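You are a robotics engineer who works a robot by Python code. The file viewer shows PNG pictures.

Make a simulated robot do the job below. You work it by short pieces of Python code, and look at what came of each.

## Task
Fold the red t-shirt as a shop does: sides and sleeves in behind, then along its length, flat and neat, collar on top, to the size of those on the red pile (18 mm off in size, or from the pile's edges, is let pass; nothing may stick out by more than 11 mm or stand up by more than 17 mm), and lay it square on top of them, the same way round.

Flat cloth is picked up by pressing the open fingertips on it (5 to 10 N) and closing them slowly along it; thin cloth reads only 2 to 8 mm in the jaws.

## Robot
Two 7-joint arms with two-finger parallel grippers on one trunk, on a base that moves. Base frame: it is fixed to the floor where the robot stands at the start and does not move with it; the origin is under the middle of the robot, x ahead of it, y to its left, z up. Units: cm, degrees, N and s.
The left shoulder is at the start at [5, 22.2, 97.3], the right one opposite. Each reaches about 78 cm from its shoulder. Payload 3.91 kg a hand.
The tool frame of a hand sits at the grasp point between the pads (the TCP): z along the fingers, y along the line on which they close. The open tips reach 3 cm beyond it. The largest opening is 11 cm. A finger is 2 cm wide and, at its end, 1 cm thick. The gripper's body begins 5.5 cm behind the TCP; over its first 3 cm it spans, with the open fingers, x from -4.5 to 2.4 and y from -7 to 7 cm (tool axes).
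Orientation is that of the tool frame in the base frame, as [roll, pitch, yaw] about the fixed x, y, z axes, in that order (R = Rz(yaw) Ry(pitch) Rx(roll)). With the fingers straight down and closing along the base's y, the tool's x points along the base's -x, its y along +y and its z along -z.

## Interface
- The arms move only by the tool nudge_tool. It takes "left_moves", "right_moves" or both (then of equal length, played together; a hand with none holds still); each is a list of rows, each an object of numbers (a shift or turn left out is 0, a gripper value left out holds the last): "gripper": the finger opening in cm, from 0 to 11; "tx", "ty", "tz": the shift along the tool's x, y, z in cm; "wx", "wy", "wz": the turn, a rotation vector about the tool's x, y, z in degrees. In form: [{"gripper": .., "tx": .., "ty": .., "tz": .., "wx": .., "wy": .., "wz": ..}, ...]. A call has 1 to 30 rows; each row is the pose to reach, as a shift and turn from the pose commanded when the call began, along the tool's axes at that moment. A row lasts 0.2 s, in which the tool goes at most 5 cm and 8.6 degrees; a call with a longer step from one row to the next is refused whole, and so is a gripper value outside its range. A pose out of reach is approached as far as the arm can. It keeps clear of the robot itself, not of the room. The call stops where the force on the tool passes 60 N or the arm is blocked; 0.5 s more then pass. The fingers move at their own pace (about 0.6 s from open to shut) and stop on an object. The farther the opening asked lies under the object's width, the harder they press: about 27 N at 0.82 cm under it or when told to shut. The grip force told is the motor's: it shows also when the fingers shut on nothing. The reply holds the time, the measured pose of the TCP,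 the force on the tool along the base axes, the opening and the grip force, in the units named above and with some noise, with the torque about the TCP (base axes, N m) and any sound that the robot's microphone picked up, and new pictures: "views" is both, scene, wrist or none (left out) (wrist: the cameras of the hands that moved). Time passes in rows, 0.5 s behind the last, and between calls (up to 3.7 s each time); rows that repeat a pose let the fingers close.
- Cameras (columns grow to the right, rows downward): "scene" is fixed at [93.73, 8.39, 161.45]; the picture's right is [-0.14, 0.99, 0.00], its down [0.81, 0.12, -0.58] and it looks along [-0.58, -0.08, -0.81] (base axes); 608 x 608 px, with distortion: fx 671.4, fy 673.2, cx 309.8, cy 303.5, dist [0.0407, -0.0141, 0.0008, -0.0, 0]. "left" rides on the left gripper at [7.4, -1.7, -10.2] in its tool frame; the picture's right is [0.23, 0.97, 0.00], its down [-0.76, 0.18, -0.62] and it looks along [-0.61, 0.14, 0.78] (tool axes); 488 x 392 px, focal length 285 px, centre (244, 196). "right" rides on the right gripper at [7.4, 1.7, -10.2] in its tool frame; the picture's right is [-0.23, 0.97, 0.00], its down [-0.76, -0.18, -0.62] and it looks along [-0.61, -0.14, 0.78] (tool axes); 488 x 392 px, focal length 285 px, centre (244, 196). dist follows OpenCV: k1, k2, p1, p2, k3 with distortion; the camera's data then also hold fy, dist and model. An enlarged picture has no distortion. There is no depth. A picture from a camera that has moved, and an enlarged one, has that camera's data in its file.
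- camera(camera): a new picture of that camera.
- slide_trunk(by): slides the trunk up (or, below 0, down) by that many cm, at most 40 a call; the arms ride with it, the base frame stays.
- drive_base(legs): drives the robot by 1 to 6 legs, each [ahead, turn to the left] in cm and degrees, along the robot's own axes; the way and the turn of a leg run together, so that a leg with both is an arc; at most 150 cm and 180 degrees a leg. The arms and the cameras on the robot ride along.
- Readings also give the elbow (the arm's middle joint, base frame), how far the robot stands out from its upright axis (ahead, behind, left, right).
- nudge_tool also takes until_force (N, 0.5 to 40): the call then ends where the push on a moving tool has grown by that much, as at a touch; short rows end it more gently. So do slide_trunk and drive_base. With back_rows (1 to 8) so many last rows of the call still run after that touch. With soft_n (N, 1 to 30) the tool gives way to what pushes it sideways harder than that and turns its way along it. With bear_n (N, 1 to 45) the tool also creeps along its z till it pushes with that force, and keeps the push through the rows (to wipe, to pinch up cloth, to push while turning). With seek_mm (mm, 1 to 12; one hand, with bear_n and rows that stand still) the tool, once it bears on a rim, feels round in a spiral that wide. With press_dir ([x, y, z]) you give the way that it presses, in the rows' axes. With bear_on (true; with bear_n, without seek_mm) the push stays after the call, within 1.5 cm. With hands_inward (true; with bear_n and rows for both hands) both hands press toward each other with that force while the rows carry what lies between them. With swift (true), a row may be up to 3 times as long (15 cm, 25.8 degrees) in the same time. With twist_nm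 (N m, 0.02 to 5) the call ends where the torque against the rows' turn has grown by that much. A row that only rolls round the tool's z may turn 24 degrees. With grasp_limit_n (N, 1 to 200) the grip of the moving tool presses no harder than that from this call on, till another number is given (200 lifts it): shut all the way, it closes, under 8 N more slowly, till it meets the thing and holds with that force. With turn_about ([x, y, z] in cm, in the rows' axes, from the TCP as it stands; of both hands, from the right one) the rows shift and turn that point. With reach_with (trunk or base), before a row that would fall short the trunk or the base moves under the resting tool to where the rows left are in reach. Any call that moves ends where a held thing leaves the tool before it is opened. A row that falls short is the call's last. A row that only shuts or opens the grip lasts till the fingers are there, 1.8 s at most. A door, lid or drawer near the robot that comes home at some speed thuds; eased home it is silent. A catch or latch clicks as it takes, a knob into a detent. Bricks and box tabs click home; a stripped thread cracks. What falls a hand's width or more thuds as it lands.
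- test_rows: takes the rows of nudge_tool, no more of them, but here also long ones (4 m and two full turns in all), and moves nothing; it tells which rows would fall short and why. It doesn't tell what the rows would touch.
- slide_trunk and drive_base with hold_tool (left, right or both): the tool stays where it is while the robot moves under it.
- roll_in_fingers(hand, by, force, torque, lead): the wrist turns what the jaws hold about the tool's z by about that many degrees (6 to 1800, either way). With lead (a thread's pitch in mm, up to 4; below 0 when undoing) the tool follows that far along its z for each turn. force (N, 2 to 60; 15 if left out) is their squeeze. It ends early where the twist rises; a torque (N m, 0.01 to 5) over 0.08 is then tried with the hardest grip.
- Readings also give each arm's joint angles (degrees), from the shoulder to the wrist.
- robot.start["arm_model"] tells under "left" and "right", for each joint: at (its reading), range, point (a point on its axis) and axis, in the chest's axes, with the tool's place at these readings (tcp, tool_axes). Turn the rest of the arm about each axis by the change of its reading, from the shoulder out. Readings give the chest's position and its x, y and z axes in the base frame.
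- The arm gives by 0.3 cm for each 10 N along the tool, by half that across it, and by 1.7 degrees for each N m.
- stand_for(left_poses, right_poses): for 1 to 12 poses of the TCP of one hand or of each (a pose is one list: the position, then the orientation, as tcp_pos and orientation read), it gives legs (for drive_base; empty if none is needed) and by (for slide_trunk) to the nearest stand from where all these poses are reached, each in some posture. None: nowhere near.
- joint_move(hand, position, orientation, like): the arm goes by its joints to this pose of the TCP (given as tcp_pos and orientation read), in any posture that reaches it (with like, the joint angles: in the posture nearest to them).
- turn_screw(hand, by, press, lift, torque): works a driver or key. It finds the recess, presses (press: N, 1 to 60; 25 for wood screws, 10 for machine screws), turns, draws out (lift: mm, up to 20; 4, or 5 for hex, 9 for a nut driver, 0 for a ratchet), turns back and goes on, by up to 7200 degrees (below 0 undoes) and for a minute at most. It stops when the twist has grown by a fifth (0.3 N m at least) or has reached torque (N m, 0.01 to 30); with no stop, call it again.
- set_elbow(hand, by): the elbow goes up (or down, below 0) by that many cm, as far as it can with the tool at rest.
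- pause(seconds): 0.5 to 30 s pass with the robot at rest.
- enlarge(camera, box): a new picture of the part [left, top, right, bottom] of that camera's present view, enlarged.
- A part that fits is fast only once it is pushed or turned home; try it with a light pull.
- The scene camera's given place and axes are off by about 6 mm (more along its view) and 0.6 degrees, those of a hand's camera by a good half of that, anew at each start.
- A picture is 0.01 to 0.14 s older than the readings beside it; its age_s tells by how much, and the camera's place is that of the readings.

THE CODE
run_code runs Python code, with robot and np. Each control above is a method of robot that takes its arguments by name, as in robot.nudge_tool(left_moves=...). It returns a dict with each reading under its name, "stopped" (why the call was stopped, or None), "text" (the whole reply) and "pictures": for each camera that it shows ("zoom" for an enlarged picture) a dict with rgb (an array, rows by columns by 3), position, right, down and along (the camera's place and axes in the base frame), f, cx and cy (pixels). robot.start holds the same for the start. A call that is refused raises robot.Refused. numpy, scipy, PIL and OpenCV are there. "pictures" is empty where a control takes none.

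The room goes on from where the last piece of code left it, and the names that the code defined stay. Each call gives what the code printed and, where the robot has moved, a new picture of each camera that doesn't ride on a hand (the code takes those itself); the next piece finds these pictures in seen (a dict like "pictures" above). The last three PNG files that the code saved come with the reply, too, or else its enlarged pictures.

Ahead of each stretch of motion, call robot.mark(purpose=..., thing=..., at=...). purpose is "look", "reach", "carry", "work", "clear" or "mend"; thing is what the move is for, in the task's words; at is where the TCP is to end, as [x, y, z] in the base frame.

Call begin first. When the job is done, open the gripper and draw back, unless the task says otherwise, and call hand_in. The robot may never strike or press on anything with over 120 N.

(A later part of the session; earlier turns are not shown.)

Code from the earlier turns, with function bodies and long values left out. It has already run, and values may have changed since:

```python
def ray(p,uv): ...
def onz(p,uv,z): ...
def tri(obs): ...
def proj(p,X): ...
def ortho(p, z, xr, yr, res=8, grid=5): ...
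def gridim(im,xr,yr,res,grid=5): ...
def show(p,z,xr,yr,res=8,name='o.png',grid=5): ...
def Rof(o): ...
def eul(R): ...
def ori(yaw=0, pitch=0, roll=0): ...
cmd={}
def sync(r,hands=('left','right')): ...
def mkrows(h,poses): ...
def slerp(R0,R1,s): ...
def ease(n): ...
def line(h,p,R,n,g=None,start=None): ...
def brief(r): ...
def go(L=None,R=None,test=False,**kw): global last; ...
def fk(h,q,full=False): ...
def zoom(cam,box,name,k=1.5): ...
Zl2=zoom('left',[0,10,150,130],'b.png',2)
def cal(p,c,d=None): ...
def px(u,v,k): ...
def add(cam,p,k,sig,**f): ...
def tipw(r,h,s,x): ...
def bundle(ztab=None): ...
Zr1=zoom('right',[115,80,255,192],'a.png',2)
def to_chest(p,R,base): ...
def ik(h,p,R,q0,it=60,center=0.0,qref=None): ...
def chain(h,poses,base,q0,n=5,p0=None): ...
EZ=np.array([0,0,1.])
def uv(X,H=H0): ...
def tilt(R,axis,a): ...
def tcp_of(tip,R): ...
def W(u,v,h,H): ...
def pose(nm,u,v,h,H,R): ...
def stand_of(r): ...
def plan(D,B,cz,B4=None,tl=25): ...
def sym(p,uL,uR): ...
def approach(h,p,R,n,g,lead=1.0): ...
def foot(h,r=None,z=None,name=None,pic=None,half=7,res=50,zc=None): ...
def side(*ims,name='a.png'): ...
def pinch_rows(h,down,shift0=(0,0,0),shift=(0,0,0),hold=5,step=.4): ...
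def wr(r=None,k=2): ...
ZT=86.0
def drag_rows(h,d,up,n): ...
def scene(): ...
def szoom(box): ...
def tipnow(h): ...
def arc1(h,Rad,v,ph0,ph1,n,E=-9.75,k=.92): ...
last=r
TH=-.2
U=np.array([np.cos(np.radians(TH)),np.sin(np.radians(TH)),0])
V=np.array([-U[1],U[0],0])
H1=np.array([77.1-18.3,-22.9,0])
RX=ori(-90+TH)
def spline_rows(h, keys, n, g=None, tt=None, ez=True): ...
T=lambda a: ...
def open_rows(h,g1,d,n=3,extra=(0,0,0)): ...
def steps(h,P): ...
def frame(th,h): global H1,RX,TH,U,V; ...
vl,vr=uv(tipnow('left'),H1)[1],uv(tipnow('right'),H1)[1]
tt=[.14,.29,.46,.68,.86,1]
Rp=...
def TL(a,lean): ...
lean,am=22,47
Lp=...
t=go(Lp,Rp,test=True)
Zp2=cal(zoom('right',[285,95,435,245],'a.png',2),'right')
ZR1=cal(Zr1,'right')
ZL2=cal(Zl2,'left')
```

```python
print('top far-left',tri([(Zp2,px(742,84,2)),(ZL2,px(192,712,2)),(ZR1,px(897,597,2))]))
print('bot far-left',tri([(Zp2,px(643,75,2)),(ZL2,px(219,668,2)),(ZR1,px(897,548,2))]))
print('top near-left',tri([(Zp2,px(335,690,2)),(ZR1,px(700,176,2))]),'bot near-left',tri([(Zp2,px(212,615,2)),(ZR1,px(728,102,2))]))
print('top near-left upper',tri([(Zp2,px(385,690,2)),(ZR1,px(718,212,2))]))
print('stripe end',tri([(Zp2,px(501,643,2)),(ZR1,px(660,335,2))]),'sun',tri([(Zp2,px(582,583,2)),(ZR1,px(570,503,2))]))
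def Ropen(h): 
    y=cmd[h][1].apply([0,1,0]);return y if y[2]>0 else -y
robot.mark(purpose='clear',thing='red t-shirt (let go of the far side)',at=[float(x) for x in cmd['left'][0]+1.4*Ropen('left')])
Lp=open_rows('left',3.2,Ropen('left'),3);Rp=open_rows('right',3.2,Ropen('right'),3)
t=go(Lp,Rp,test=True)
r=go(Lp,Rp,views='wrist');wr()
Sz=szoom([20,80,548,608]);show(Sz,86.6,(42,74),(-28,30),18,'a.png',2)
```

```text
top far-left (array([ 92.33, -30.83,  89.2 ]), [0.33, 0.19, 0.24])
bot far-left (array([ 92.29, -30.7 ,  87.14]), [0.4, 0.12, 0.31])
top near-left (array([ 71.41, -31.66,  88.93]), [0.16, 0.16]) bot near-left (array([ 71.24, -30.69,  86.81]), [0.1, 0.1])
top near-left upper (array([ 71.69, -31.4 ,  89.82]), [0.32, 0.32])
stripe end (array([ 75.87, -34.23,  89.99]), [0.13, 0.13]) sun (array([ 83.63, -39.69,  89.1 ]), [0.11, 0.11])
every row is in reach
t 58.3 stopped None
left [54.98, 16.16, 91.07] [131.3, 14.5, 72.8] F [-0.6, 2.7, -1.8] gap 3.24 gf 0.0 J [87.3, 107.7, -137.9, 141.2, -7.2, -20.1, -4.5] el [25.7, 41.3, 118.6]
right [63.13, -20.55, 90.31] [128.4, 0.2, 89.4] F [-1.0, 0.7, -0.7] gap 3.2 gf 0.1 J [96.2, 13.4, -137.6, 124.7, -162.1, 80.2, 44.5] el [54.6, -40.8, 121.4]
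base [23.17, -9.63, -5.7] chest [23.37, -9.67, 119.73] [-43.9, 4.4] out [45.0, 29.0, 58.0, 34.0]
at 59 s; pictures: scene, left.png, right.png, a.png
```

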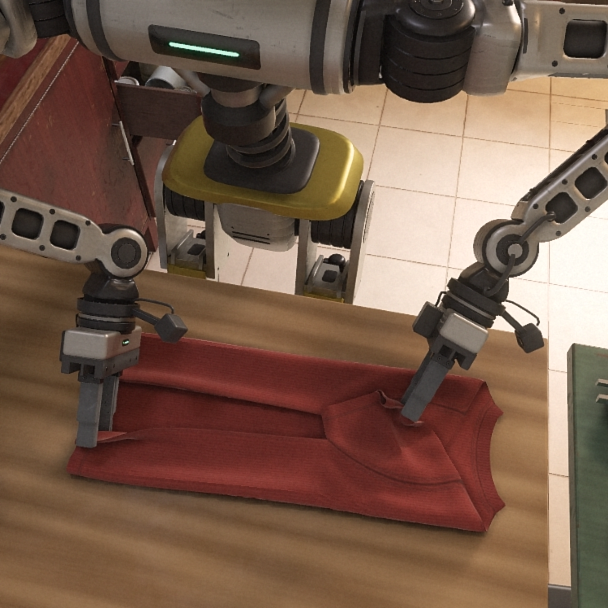

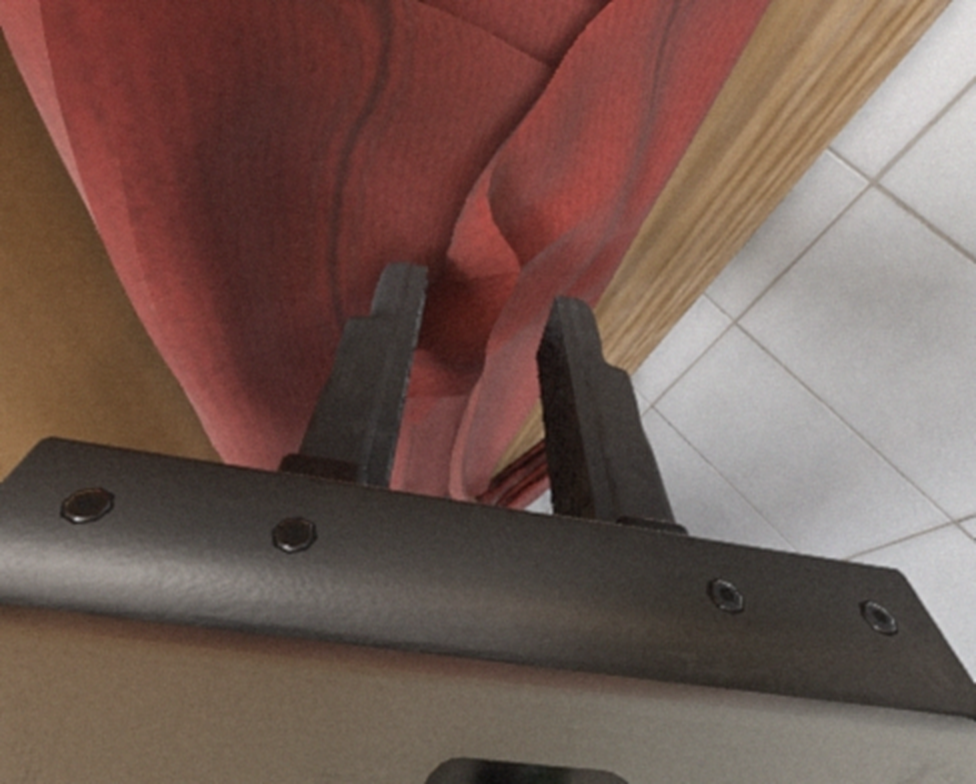

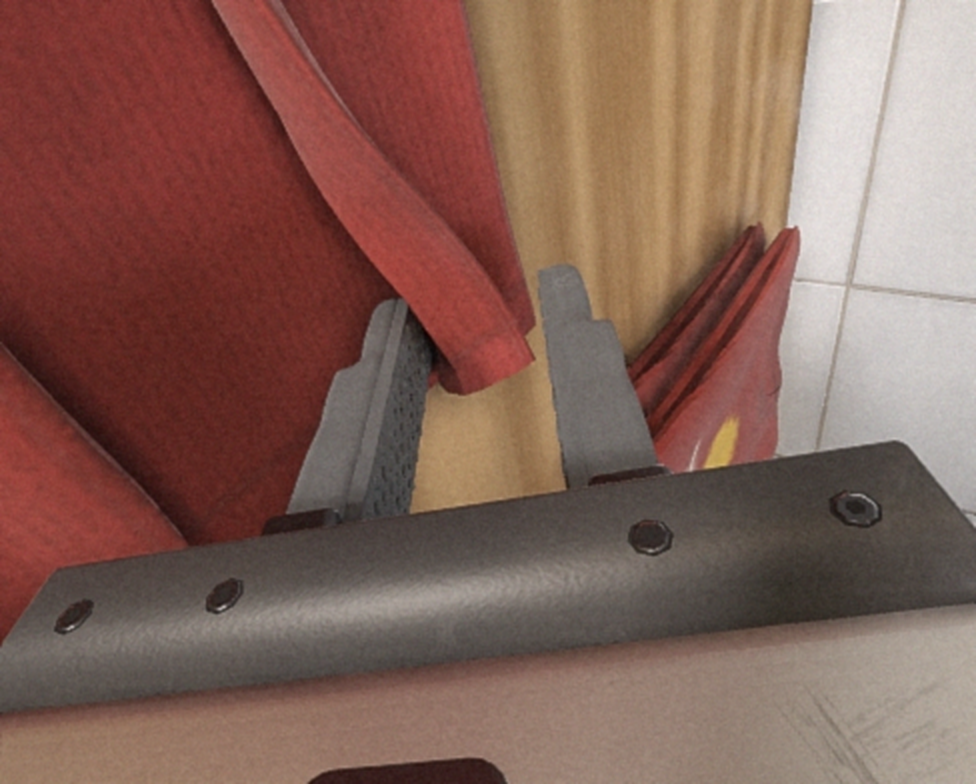

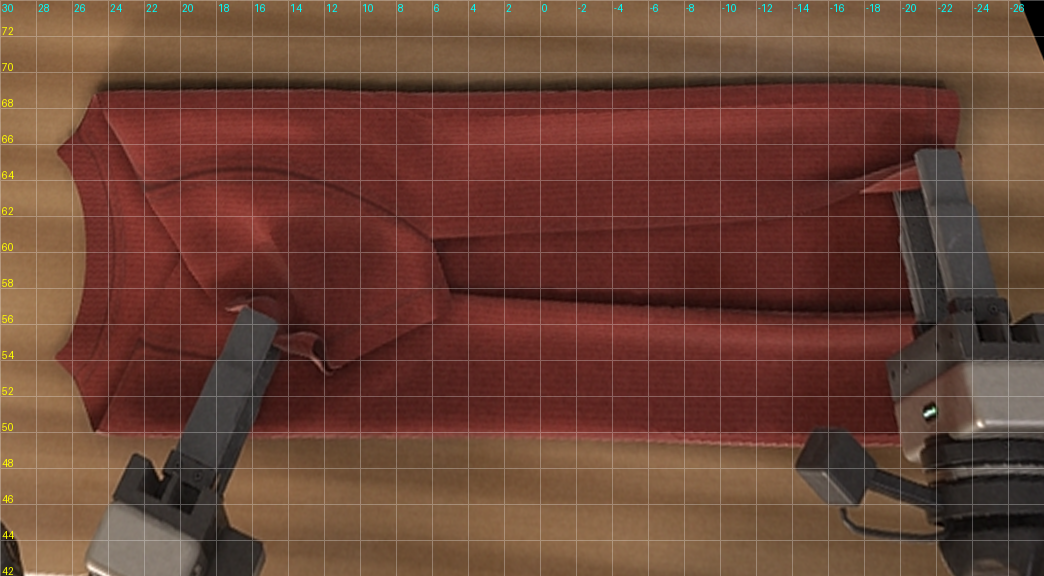

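```python
tt=[.24,.46,.8,1]
Lp=spline_rows('left',[(W(u,vl+dv,hh,H1),TL(-a,22)) for u,dv,hh,a in((-2.4,0,2.6,22),(-2.7,0,1.9,2),(-9.0,-.3,1.8,0),(-9.5,-2,5,0))],16,3.2,tt=tt,ez=False)
Rp=spline_rows('right',[(W(u,vr-.3,hh,H1),T(-a)) for u,hh,a in((6.5,2.05,24),(6.1,1.45,2),(2.4,1.3,0),(1.5,5,0))],16,3.2,tt=tt,ez=False)
print(steps('left',Lp),steps('right',Rp))
t=go(Lp,Rp,test=True)
if 'every row' in t['text']:
    robot.mark(purpose='work',thing='red t-shirt (brush the far sleeve and side flat)',at=[float(x) for x in Lp[-1][0]])
    r=go(Lp,Rp,views='wrist');wr()
    Sz=szoom([20,80,548,608]);show(Sz,86.6,(42,74),(-28,30),18,'a.png',2)
```

```text
(np.float64(1.58), np.float64(7.06)) (np.float64(1.62), np.float64(7.8))
every row is in reach
t 62.2 stopped None
left [49.75, 14.26, 93.58] [-179.5, 21.6, 89.3] F [-0.5, 1.5, -2.0] gap 3.24 gf 0.2 J [64.1, 97.7, -88.7, 141.5, 88.9, -56.5, -45.6] el [31.9, 41.7, 120.5]
right [60.33, -20.8, 93.65] [-179.9, 0.3, 89.4] F [-0.9, 0.5, 1.1] gap 3.2 gf 0.1 J [105.0, 23.0, -120.9, 110.0, -84.5, 62.5, -13.3] el [52.3, -45.1, 125.9]
base [23.17, -9.63, -5.7] chest [23.37, -9.67, 119.61] [-43.9, 4.4] out [44.0, 29.0, 58.0, 39.0]
at 62 s; pictures: scene, left.png, right.png, a.png
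```

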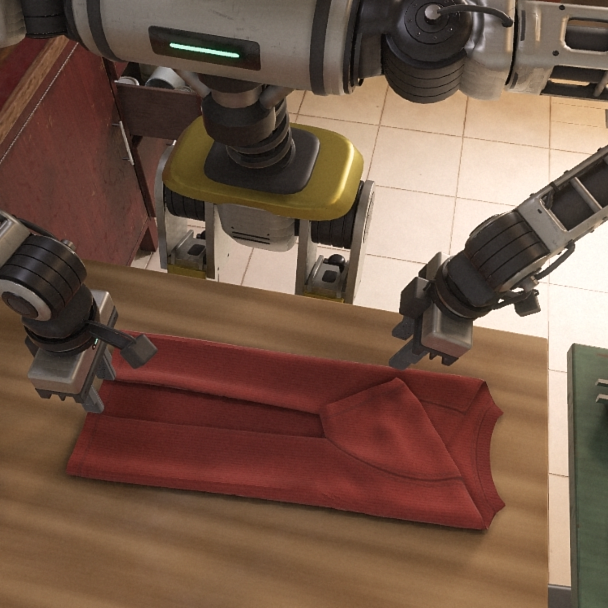

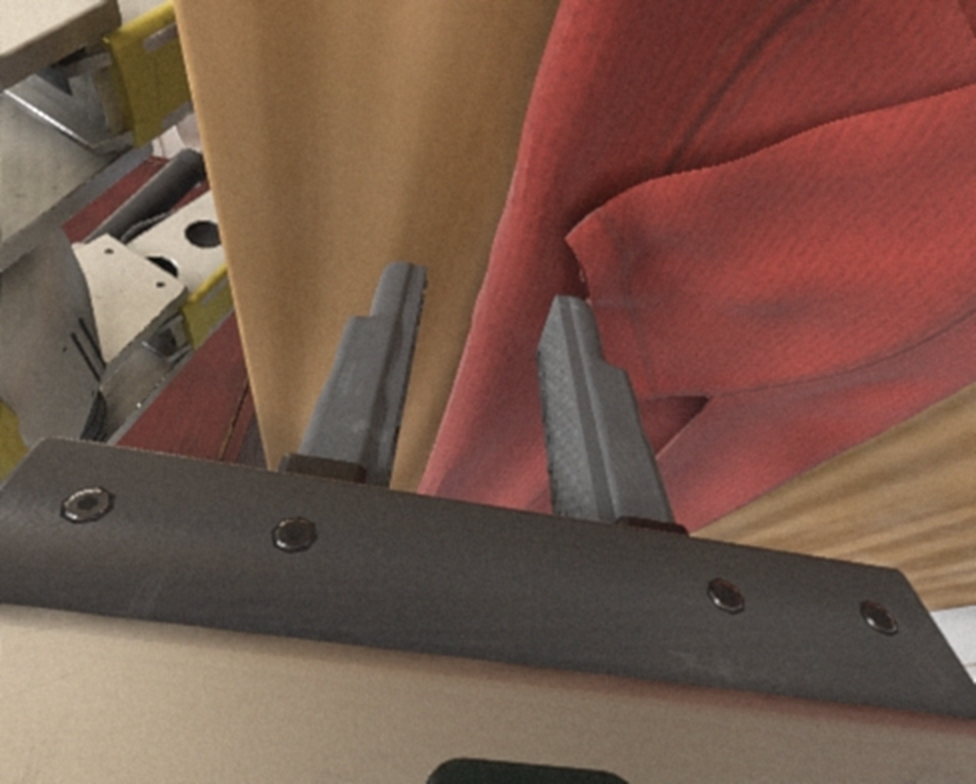

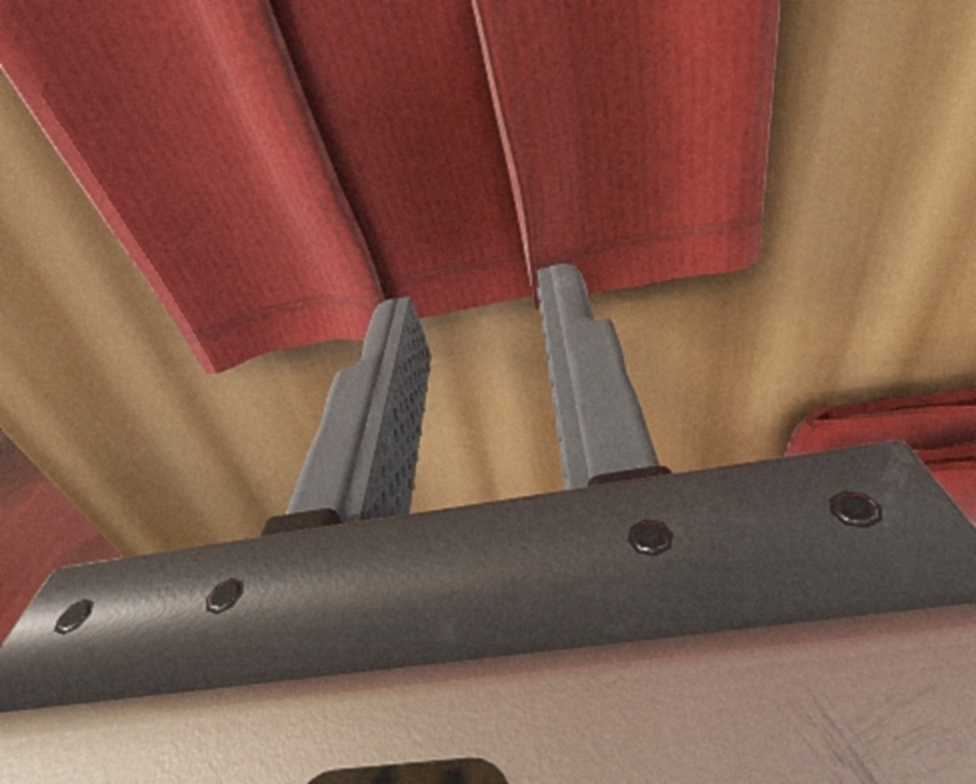

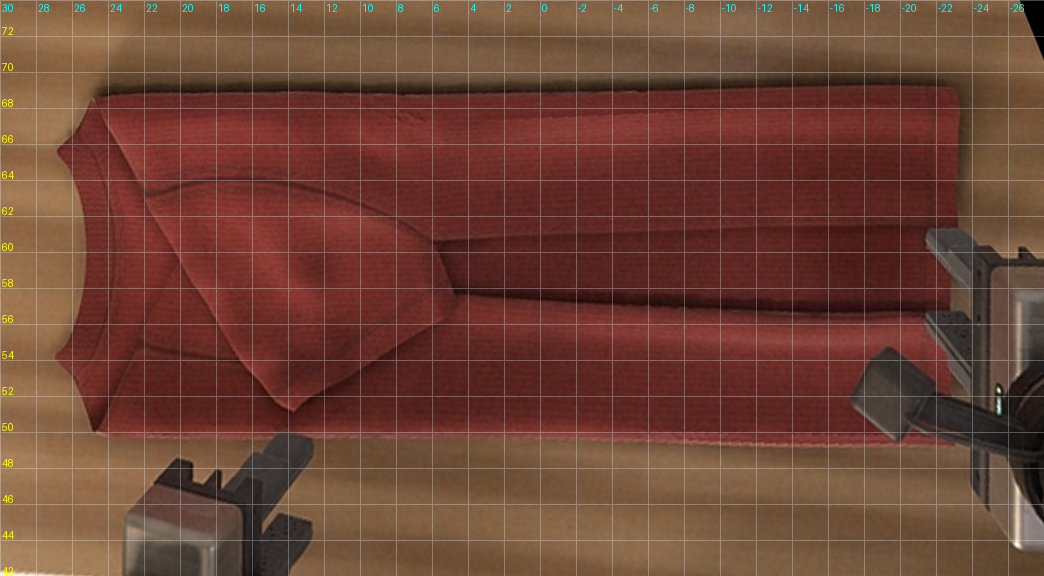

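```python
frame(-.6,(59.3,-23.0))
def RY(t=0,lean=0,th=None):
    # jaws close along the strip; t>0: wrist toward the collar; lean>0: wrist away from the robot
    R=ori(-180+(TH if th is None else th));u=-R.apply([-1,0,0]);v=np.cross(EZ,u)
    return tilt(tilt(R,v,lean),u,-t)
def PT(x,y,h,R,g=None): return (tcp_of([x,y,ZT+h],R),R,g)
def T2(L,R):
    a={}
    if L:a['left_moves']=mkrows('left',L)
    if R:a['right_moves']=mkrows('right',R)
    print('   ',robot.test_rows(**a)['text'][:420])
print((RY(45,0).apply([0,0,-1])).round(2),(RY(0,12).apply([0,0,-1])).round(2),RY().apply([1,0,0]).round(2))
L0_=[PT(60,-2,6,ori(-135)),PT(66.4,-20.6,1.5,RY(0,10))];R0_=[PT(54,-21,6,ori(-135)),PT(52,-20.4,1.5,RY(0,-5))]
print('hover');T2(L0_,R0_)
for d in (18,22,26):
    print('drag',d);T2(L0_+[PT(64.5,-20.6-d/2,3,RY(25,8)),PT(64,-20.6-d,3,RY(45,5))],R0_+[PT(50,-20.4-d/2,3,RY(25,-5)),PT(49.6,-20.4-d,3,RY(45,-5))])
for y in (0,4,8,12):
    print('right end',y);T2(None,R0_+[PT(50,-10,8,RY(0,-5)),PT(50.5,y,2,RY(0,-5))])
```

```text
[0.01 0.71 0.71] [ 0.21 -0.    0.98] [ 1.   -0.01  0.  ]
hover
    every row is in reach
drag 18
    every row is in reach
drag 22
    every row is in reach
drag 26
    left hand would fall short: row 4 (row 4: joint 2 at its end (1 is at the shoulder); short by 2.1 cm and 3.0 degrees; the last pose is in reach with the trunk moved by -20.0 cm; with reach_with the robot looks for a place from which the rows are in reach)
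right end 0
    every row is in reach
right end 4
    every row is in reach
right end 8
    right hand would fall short: row 4 (row 4: joint 2 at its end (1 is at the shoulder); short by 0.4 cm and 0.0 degrees; no clear posture reaches the last pose from here; it does with the base -10.0 cm ahead and 0.0 to the left; it does with the tool turned by [15.0, 0.0, 1.0] degrees about the base axes; with reach_with the robot looks for a place from which the rows are in reach)
right end 12
    right hand would fall short: row 4 (row 4: joint 2 at its end (1 is at the shoulder); short by 4.7 cm and 0.0 degrees; no clear posture reaches the last pose from here; it does with the tool turned by [15.0, 0.0, 1.0] degrees about the base axes; with reach_with the robot looks for a place from which the rows are in reach)
at 62 s; pictures: scene
```

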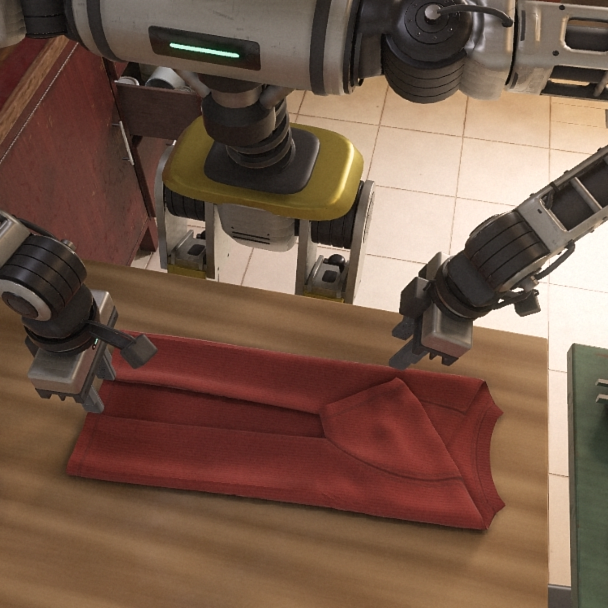

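```python
RLh,RRh=RY(0,10),RY(0,-5)
Lp=spline_rows('left',[(np.array([60,-2,ZT+7.]),slerp(cmd['left'][1],RLh,.55)),(W(7.0,2.6,2.4,H1),RLh)],17,lambda s:3.9)
Rp=spline_rows('right',[(np.array([54.3,-20.6,ZT+4.8]),slerp(cmd['right'][1],RRh,.55)),(W(-7.2,2.6,2.4,H1),RRh)],17,lambda s:3.9)
print(steps('left',Lp),steps('right',Rp))
t=go(Lp,Rp,test=True)
if 'every row' in t['text'] and max(steps('left',Lp)[1],steps('right',Rp)[1])<8.6:
    robot.mark(purpose='reach',thing='red t-shirt (hem corners)',at=[float(x) for x in Lp[-1][0]])
    r=go(Lp,Rp,views='wrist');side(foot('left',z=86.8),foot('right',z=86.8));wr()
```

```text
(np.float64(2.91), np.float64(6.93)) (np.float64(0.86), np.float64(6.89))
every row is in reach
t 66.1 stopped None
left [66.53, -20.38, 90.78] [-179.4, 10.4, -0.6] F [-0.5, 3.0, -1.0] gap 3.94 gf 0.1 J [76.2, -2.2, -89.4, 62.7, 86.8, -88.7, -109.9] el [58.9, 5.9, 112.6]
right [51.82, -20.39, 91.09] [179.8, -4.9, -0.5] F [-0.2, 0.5, 1.2] gap 3.91 gf 0.2 J [102.2, 23.1, -124.0, 129.5, -105.6, 61.7, 103.0] el [52.5, -45.2, 124.5]
base [23.17, -9.63, -5.7] chest [23.37, -9.66, 119.67] [-43.9, 4.4] out [56.0, 29.0, 29.0, 39.0]
at 66 s; pictures: scene, a.png, left.png, right.png
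```

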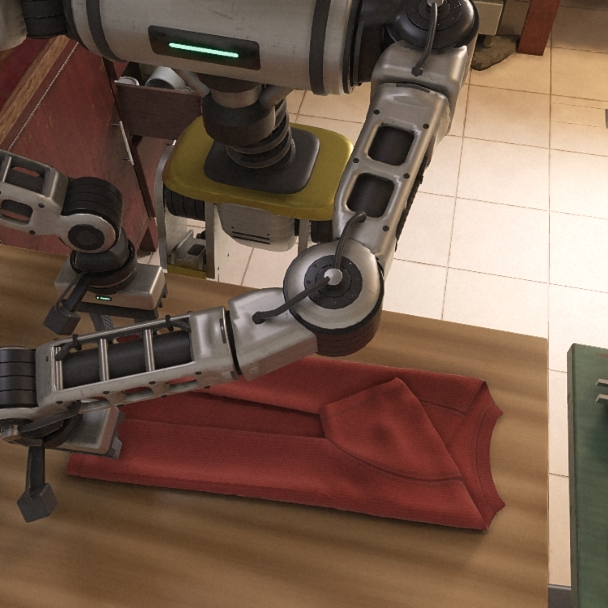

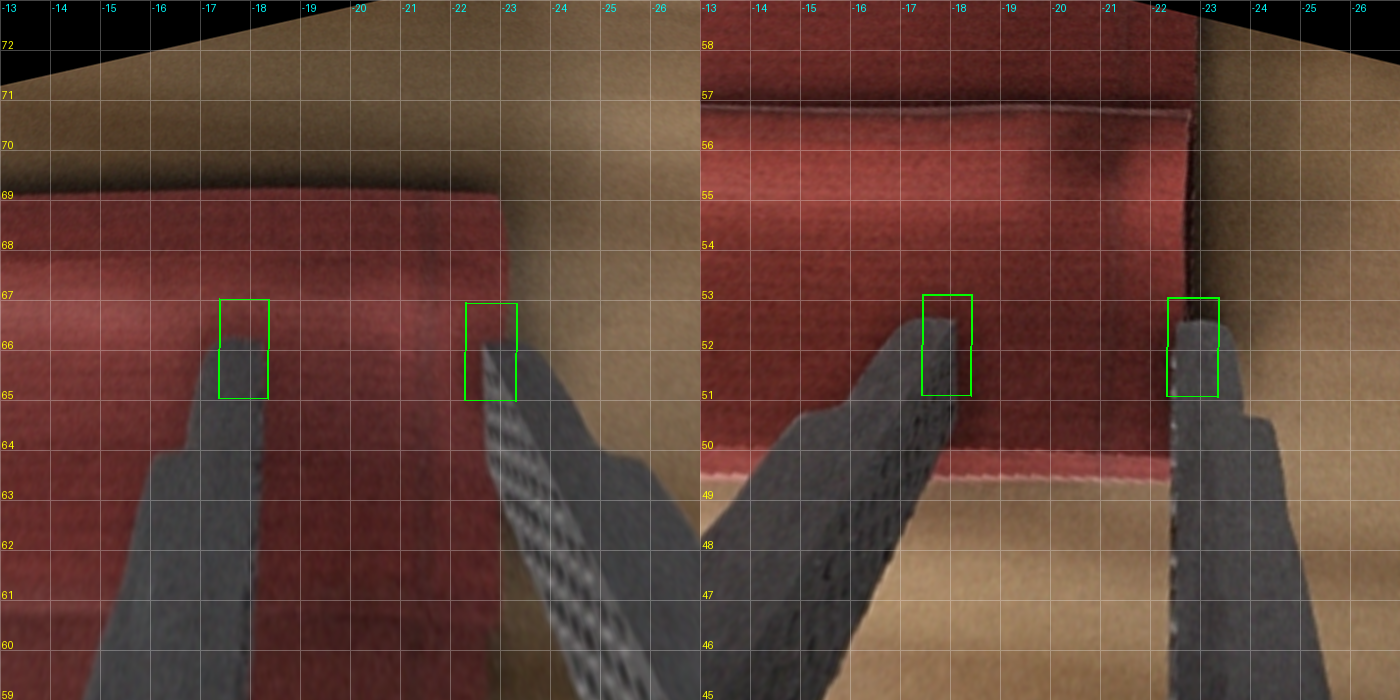

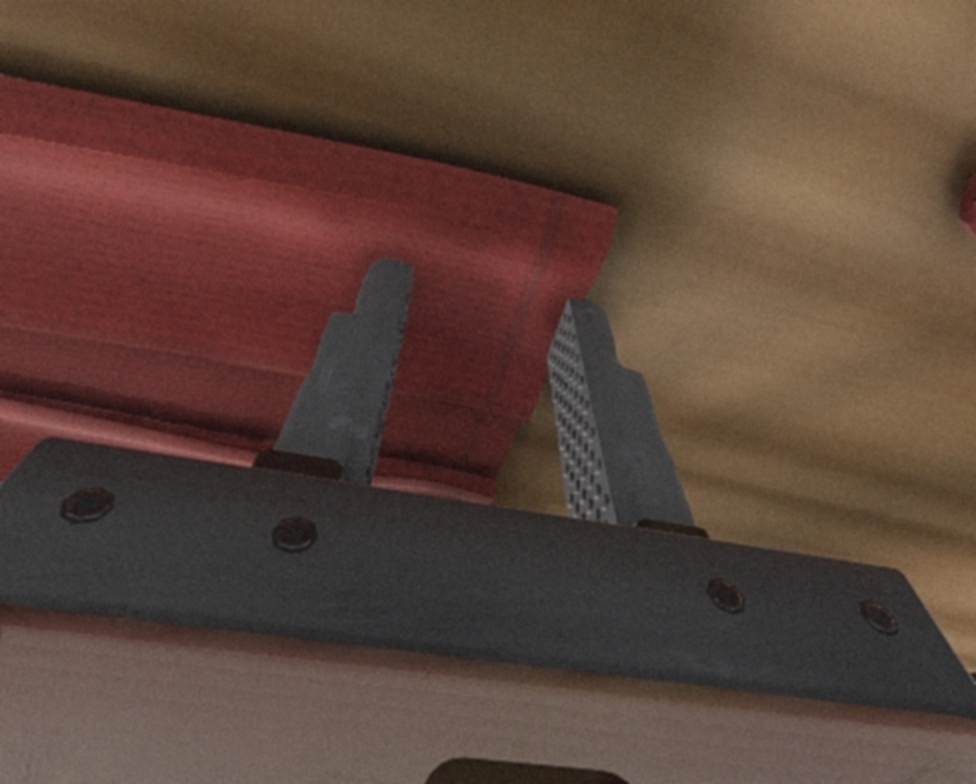

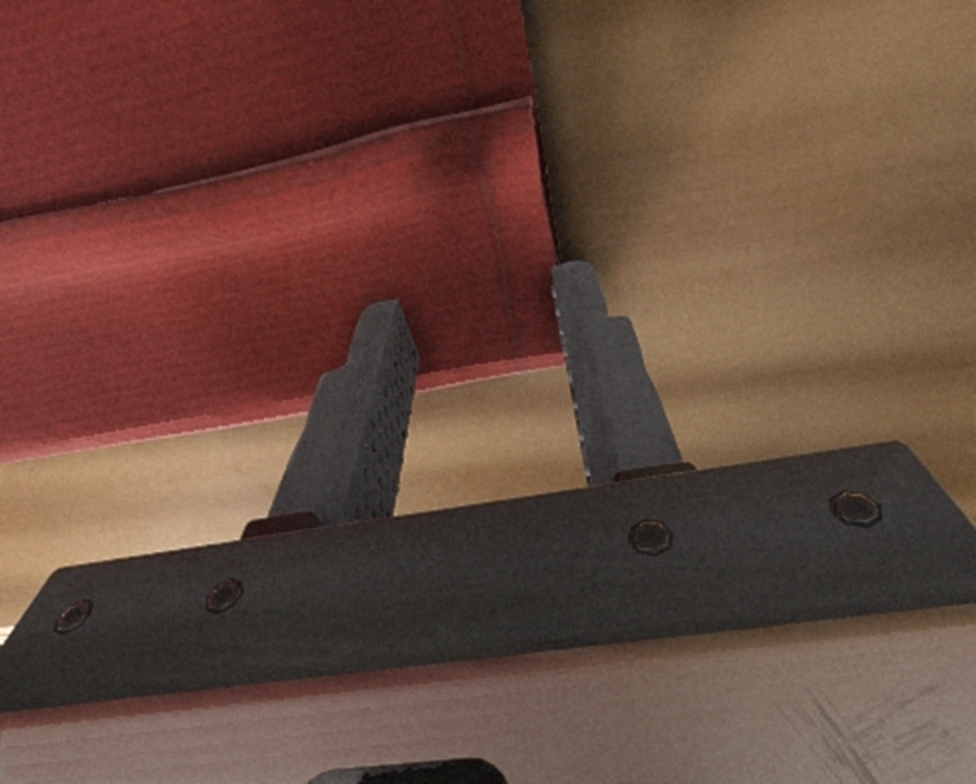

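```python
sync(last)
robot.mark(purpose='reach',thing='red t-shirt (hem corners)',at=[float(x) for x in cmd['left'][0]-1.3*EZ])
r=go(pinch_rows('left',.9,shift0=.4*U,hold=4,step=.4),pinch_rows('right',1.2,shift0=.35*V,hold=4,step=.4),bear_n=7,views='wrist');wr()
```

```text
t 75.0 stopped None
left [66.63, -20.48, 89.47] [-179.9, 10.3, -0.6] F [0.2, 1.5, 8.3] gap 0.81 gf 12.0 J [74.6, -2.5, -89.6, 61.4, 85.6, -87.3, -110.8] el [58.7, 5.7, 111.8]
right [51.88, -20.0, 89.51] [179.9, -5.1, -0.5] F [0.0, 2.0, 7.2] gap 0.31 gf 27.5 J [99.4, 21.8, -124.8, 127.8, -108.6, 61.3, 104.1] el [53.0, -44.6, 123.2]
base [23.17, -9.63, -5.7] chest [23.31, -9.65, 119.67] [-43.9, 4.4] out [56.0, 29.0, 29.0, 38.0]
at 75 s; pictures: scene, left.png, right.png
```

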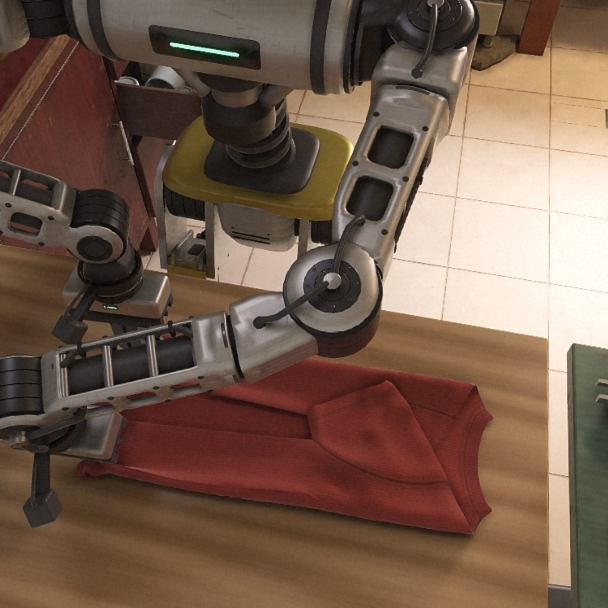

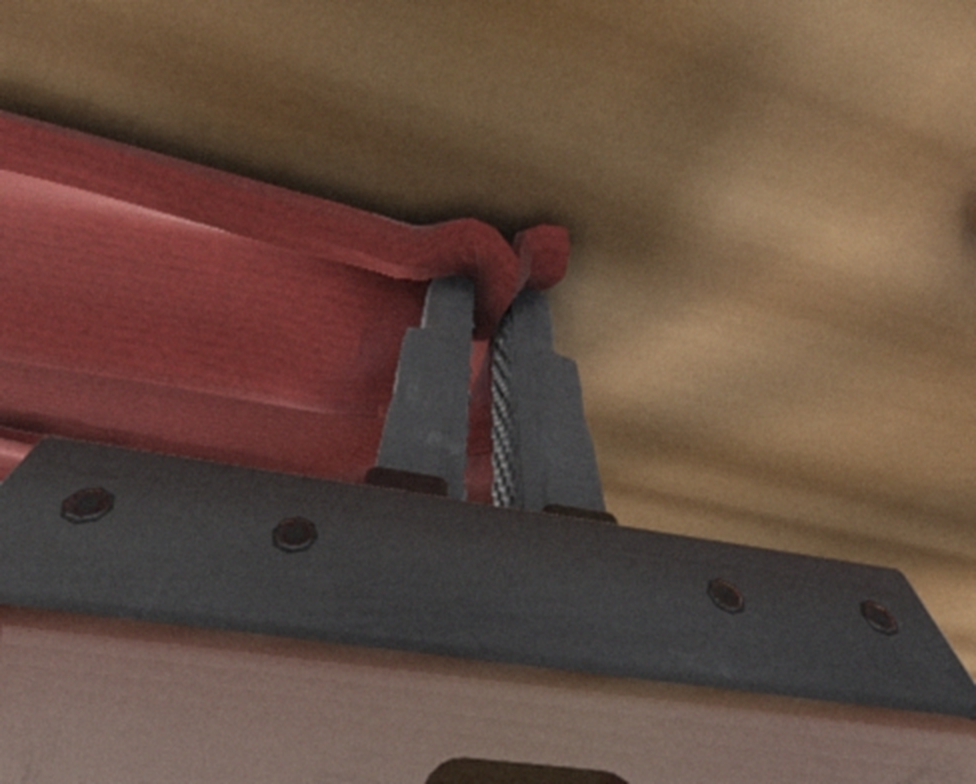

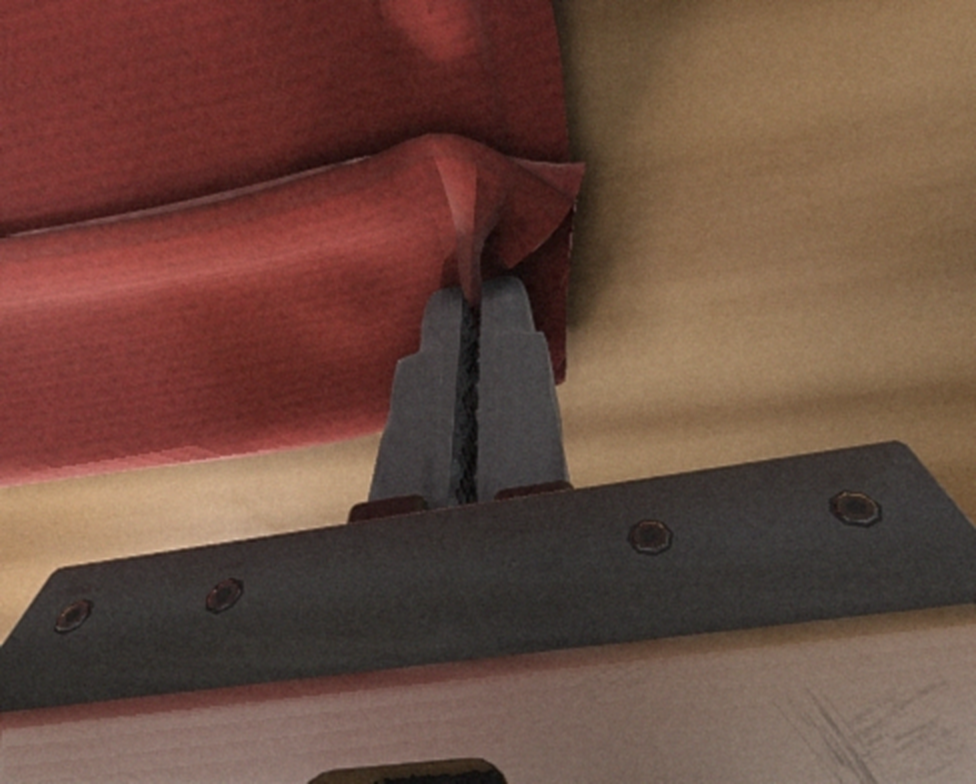

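```python
side(foot('left',z=86.5,half=8,res=44),foot('right',z=86.3,half=8,res=44))
_=zoom('right',[180,30,330,210],'b.png',2)
Sz=szoom([20,80,548,608]);show(Sz,86.6,(42,74),(-28,30),18,'c.png',2)
```

```text
at 75 s; pictures: a.png, b.png, c.png
```

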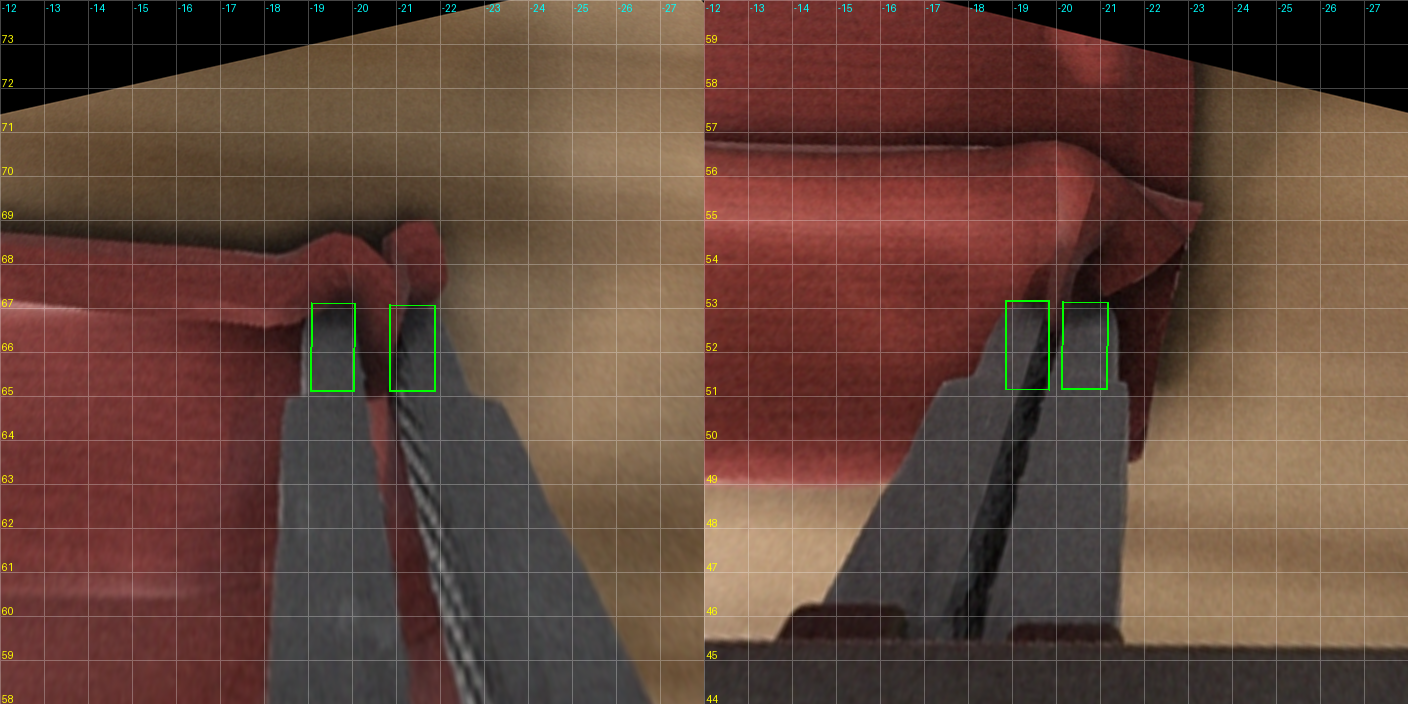

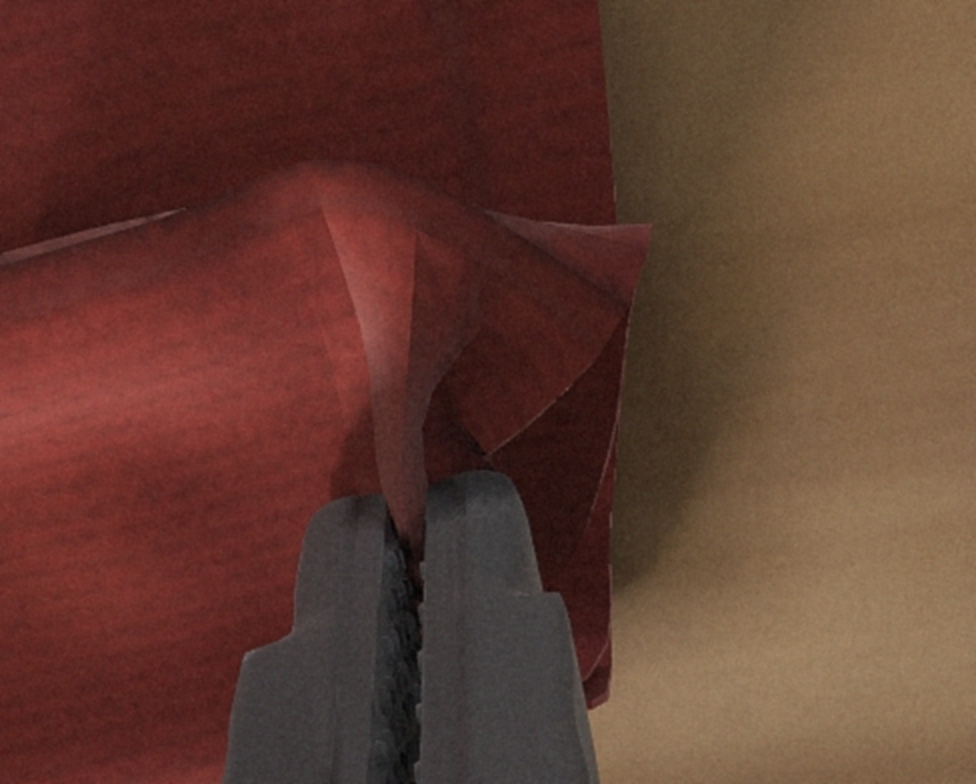

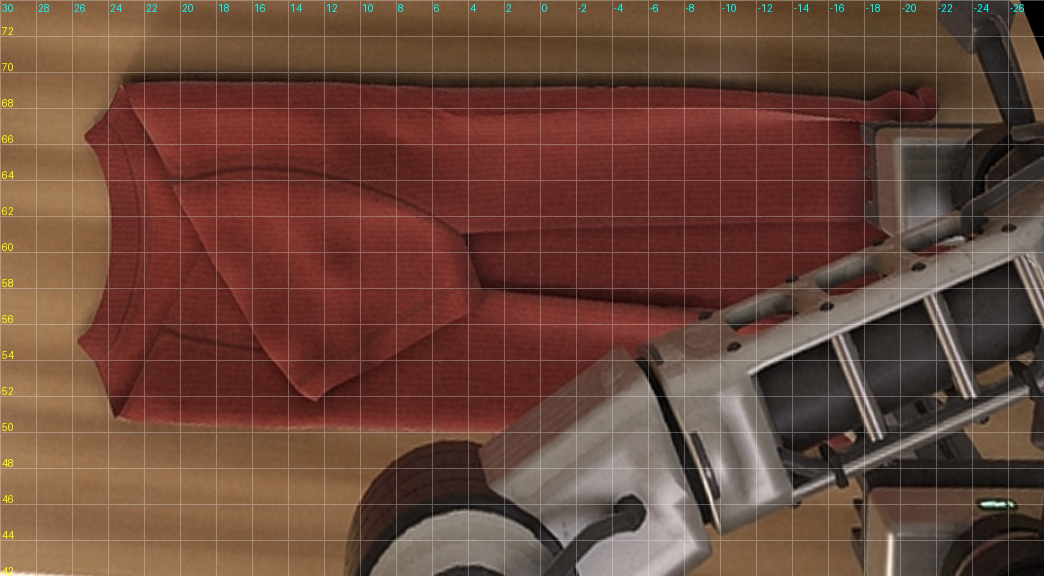

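```python
sync(last,['right'])
t0=tipnow('right');R0r=cmd['right'][1];g0=.3
inner=t0+V*g0/2
Rp=[]
for i,g in enumerate((1.3,2.2,3.1,4.0,4.9)):
    R=RY(-5.5*(i+1)/5,-5);y=R.apply([0,1,0]);y=y if y@V>0 else -y
    Rp.append((tcp_of(inner-y*g/2+EZ*.05,R),R,g))
Rp.append(Rp[-1])
robot.mark(purpose='mend',thing='red t-shirt (regrip the near hem corner)',at=[float(x) for x in Rp[-1][0]])
r=go(None,Rp,bear_n=4,views='wrist');foot('right',z=86.3,half=8,res=44,name='a.png');wr()
```

```text
t 76.6 stopped None
left [66.62, -20.47, 89.48] [180.0, 10.2, -0.6] F [0.5, 0.8, 7.9] gap 0.81 gf 11.1 J [74.6, -2.5, -89.6, 61.4, 85.5, -87.2, -110.9] el [58.7, 5.7, 111.8]
right [51.88, -22.4, 89.69] [-174.8, -4.7, -0.7] F [-0.5, 4.8, 13.0] gap 4.79 gf 0.1 J [100.1, 31.6, -127.1, 131.0, -111.3, 55.9, 98.3] el [50.51, -49.1, 123.1]
base [23.17, -9.63, -5.7] chest [23.28, -9.6, 119.68] [-43.9, 4.4] out [56.0, 29.0, 29.0, 43.0]
at 77 s; pictures: scene, a.png, right.png
```

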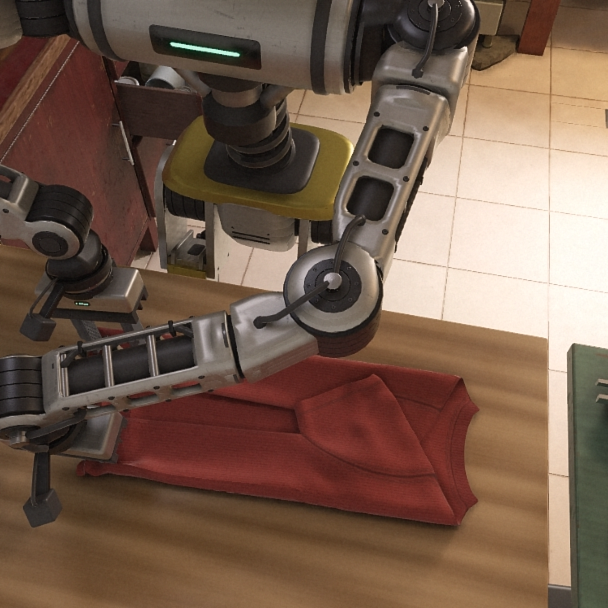

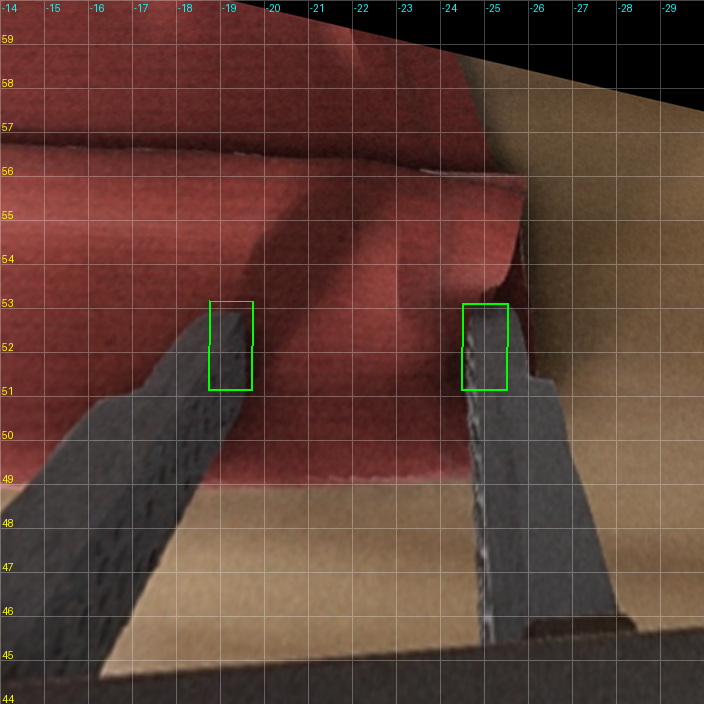

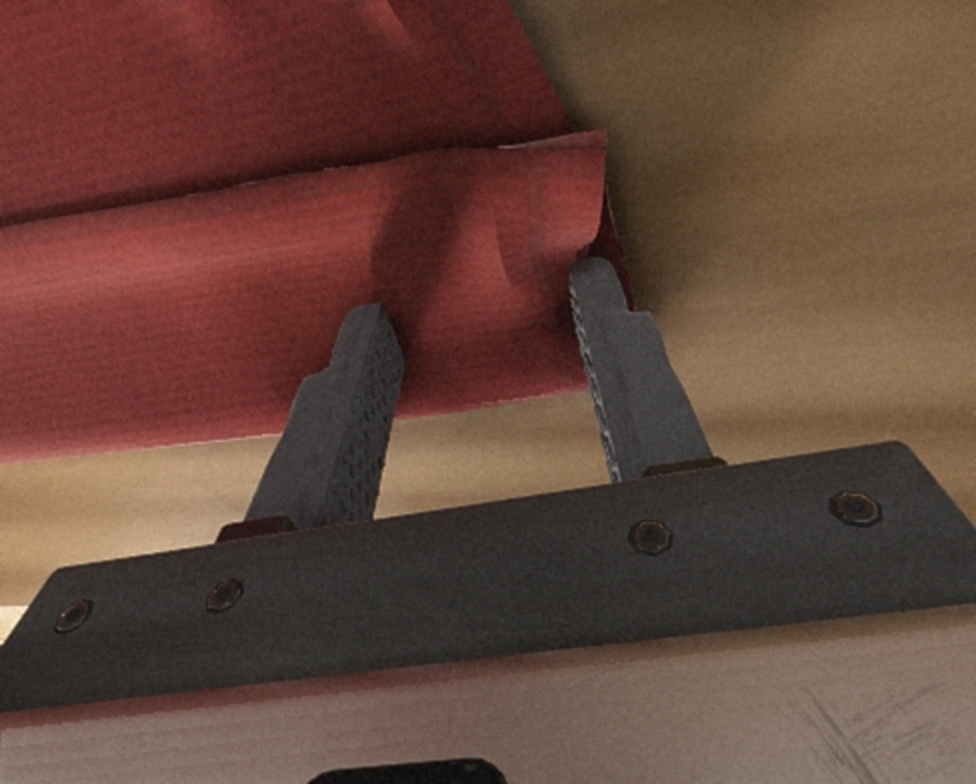

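```python
sync(last,['right'])
R=RY(-4,-5)
c=np.array([52.2,-23.95,0])
Rp=[(cmd['right'][0]+EZ*.9,cmd['right'][1],4.9),(tcp_of([52.15,-23.0,ZT+1.9],R),R,4.9),(tcp_of(c+EZ*(ZT+1.5),R),R,4.9),(tcp_of(c+EZ*(ZT+1.1),R),R,4.9)]
robot.mark(purpose='mend',thing='red t-shirt (regrip the near hem corner)',at=[float(x) for x in Rp[-1][0]])
r=go(None,Rp,views='wrist');foot('right',z=86.3,half=8,res=44,name='a.png');wr()
```

```text
t 77.7 stopped None
left [66.64, -20.49, 89.47] [-179.9, 10.3, -0.6] F [0.0, 1.8, 8.5] gap 0.81 gf 12.0 J [74.6, -2.5, -89.6, 61.4, 85.6, -87.3, -110.8] el [58.7, 5.7, 111.8]
right [51.85, -24.36, 89.61] [-175.5, -4.7, -1.2] F [0.8, -0.6, 1.9] gap 4.88 gf 0.1 J [98.3, 36.8, -125.8, 132.1, -112.3, 58.8, 95.1] el [49.0, -51.2, 122.1]
base [23.17, -9.63, -5.7] chest [23.32, -9.66, 119.66] [-43.9, 4.4] out [56.0, 29.0, 29.0, 46.0]
at 78 s; pictures: scene, a.png, right.png
```

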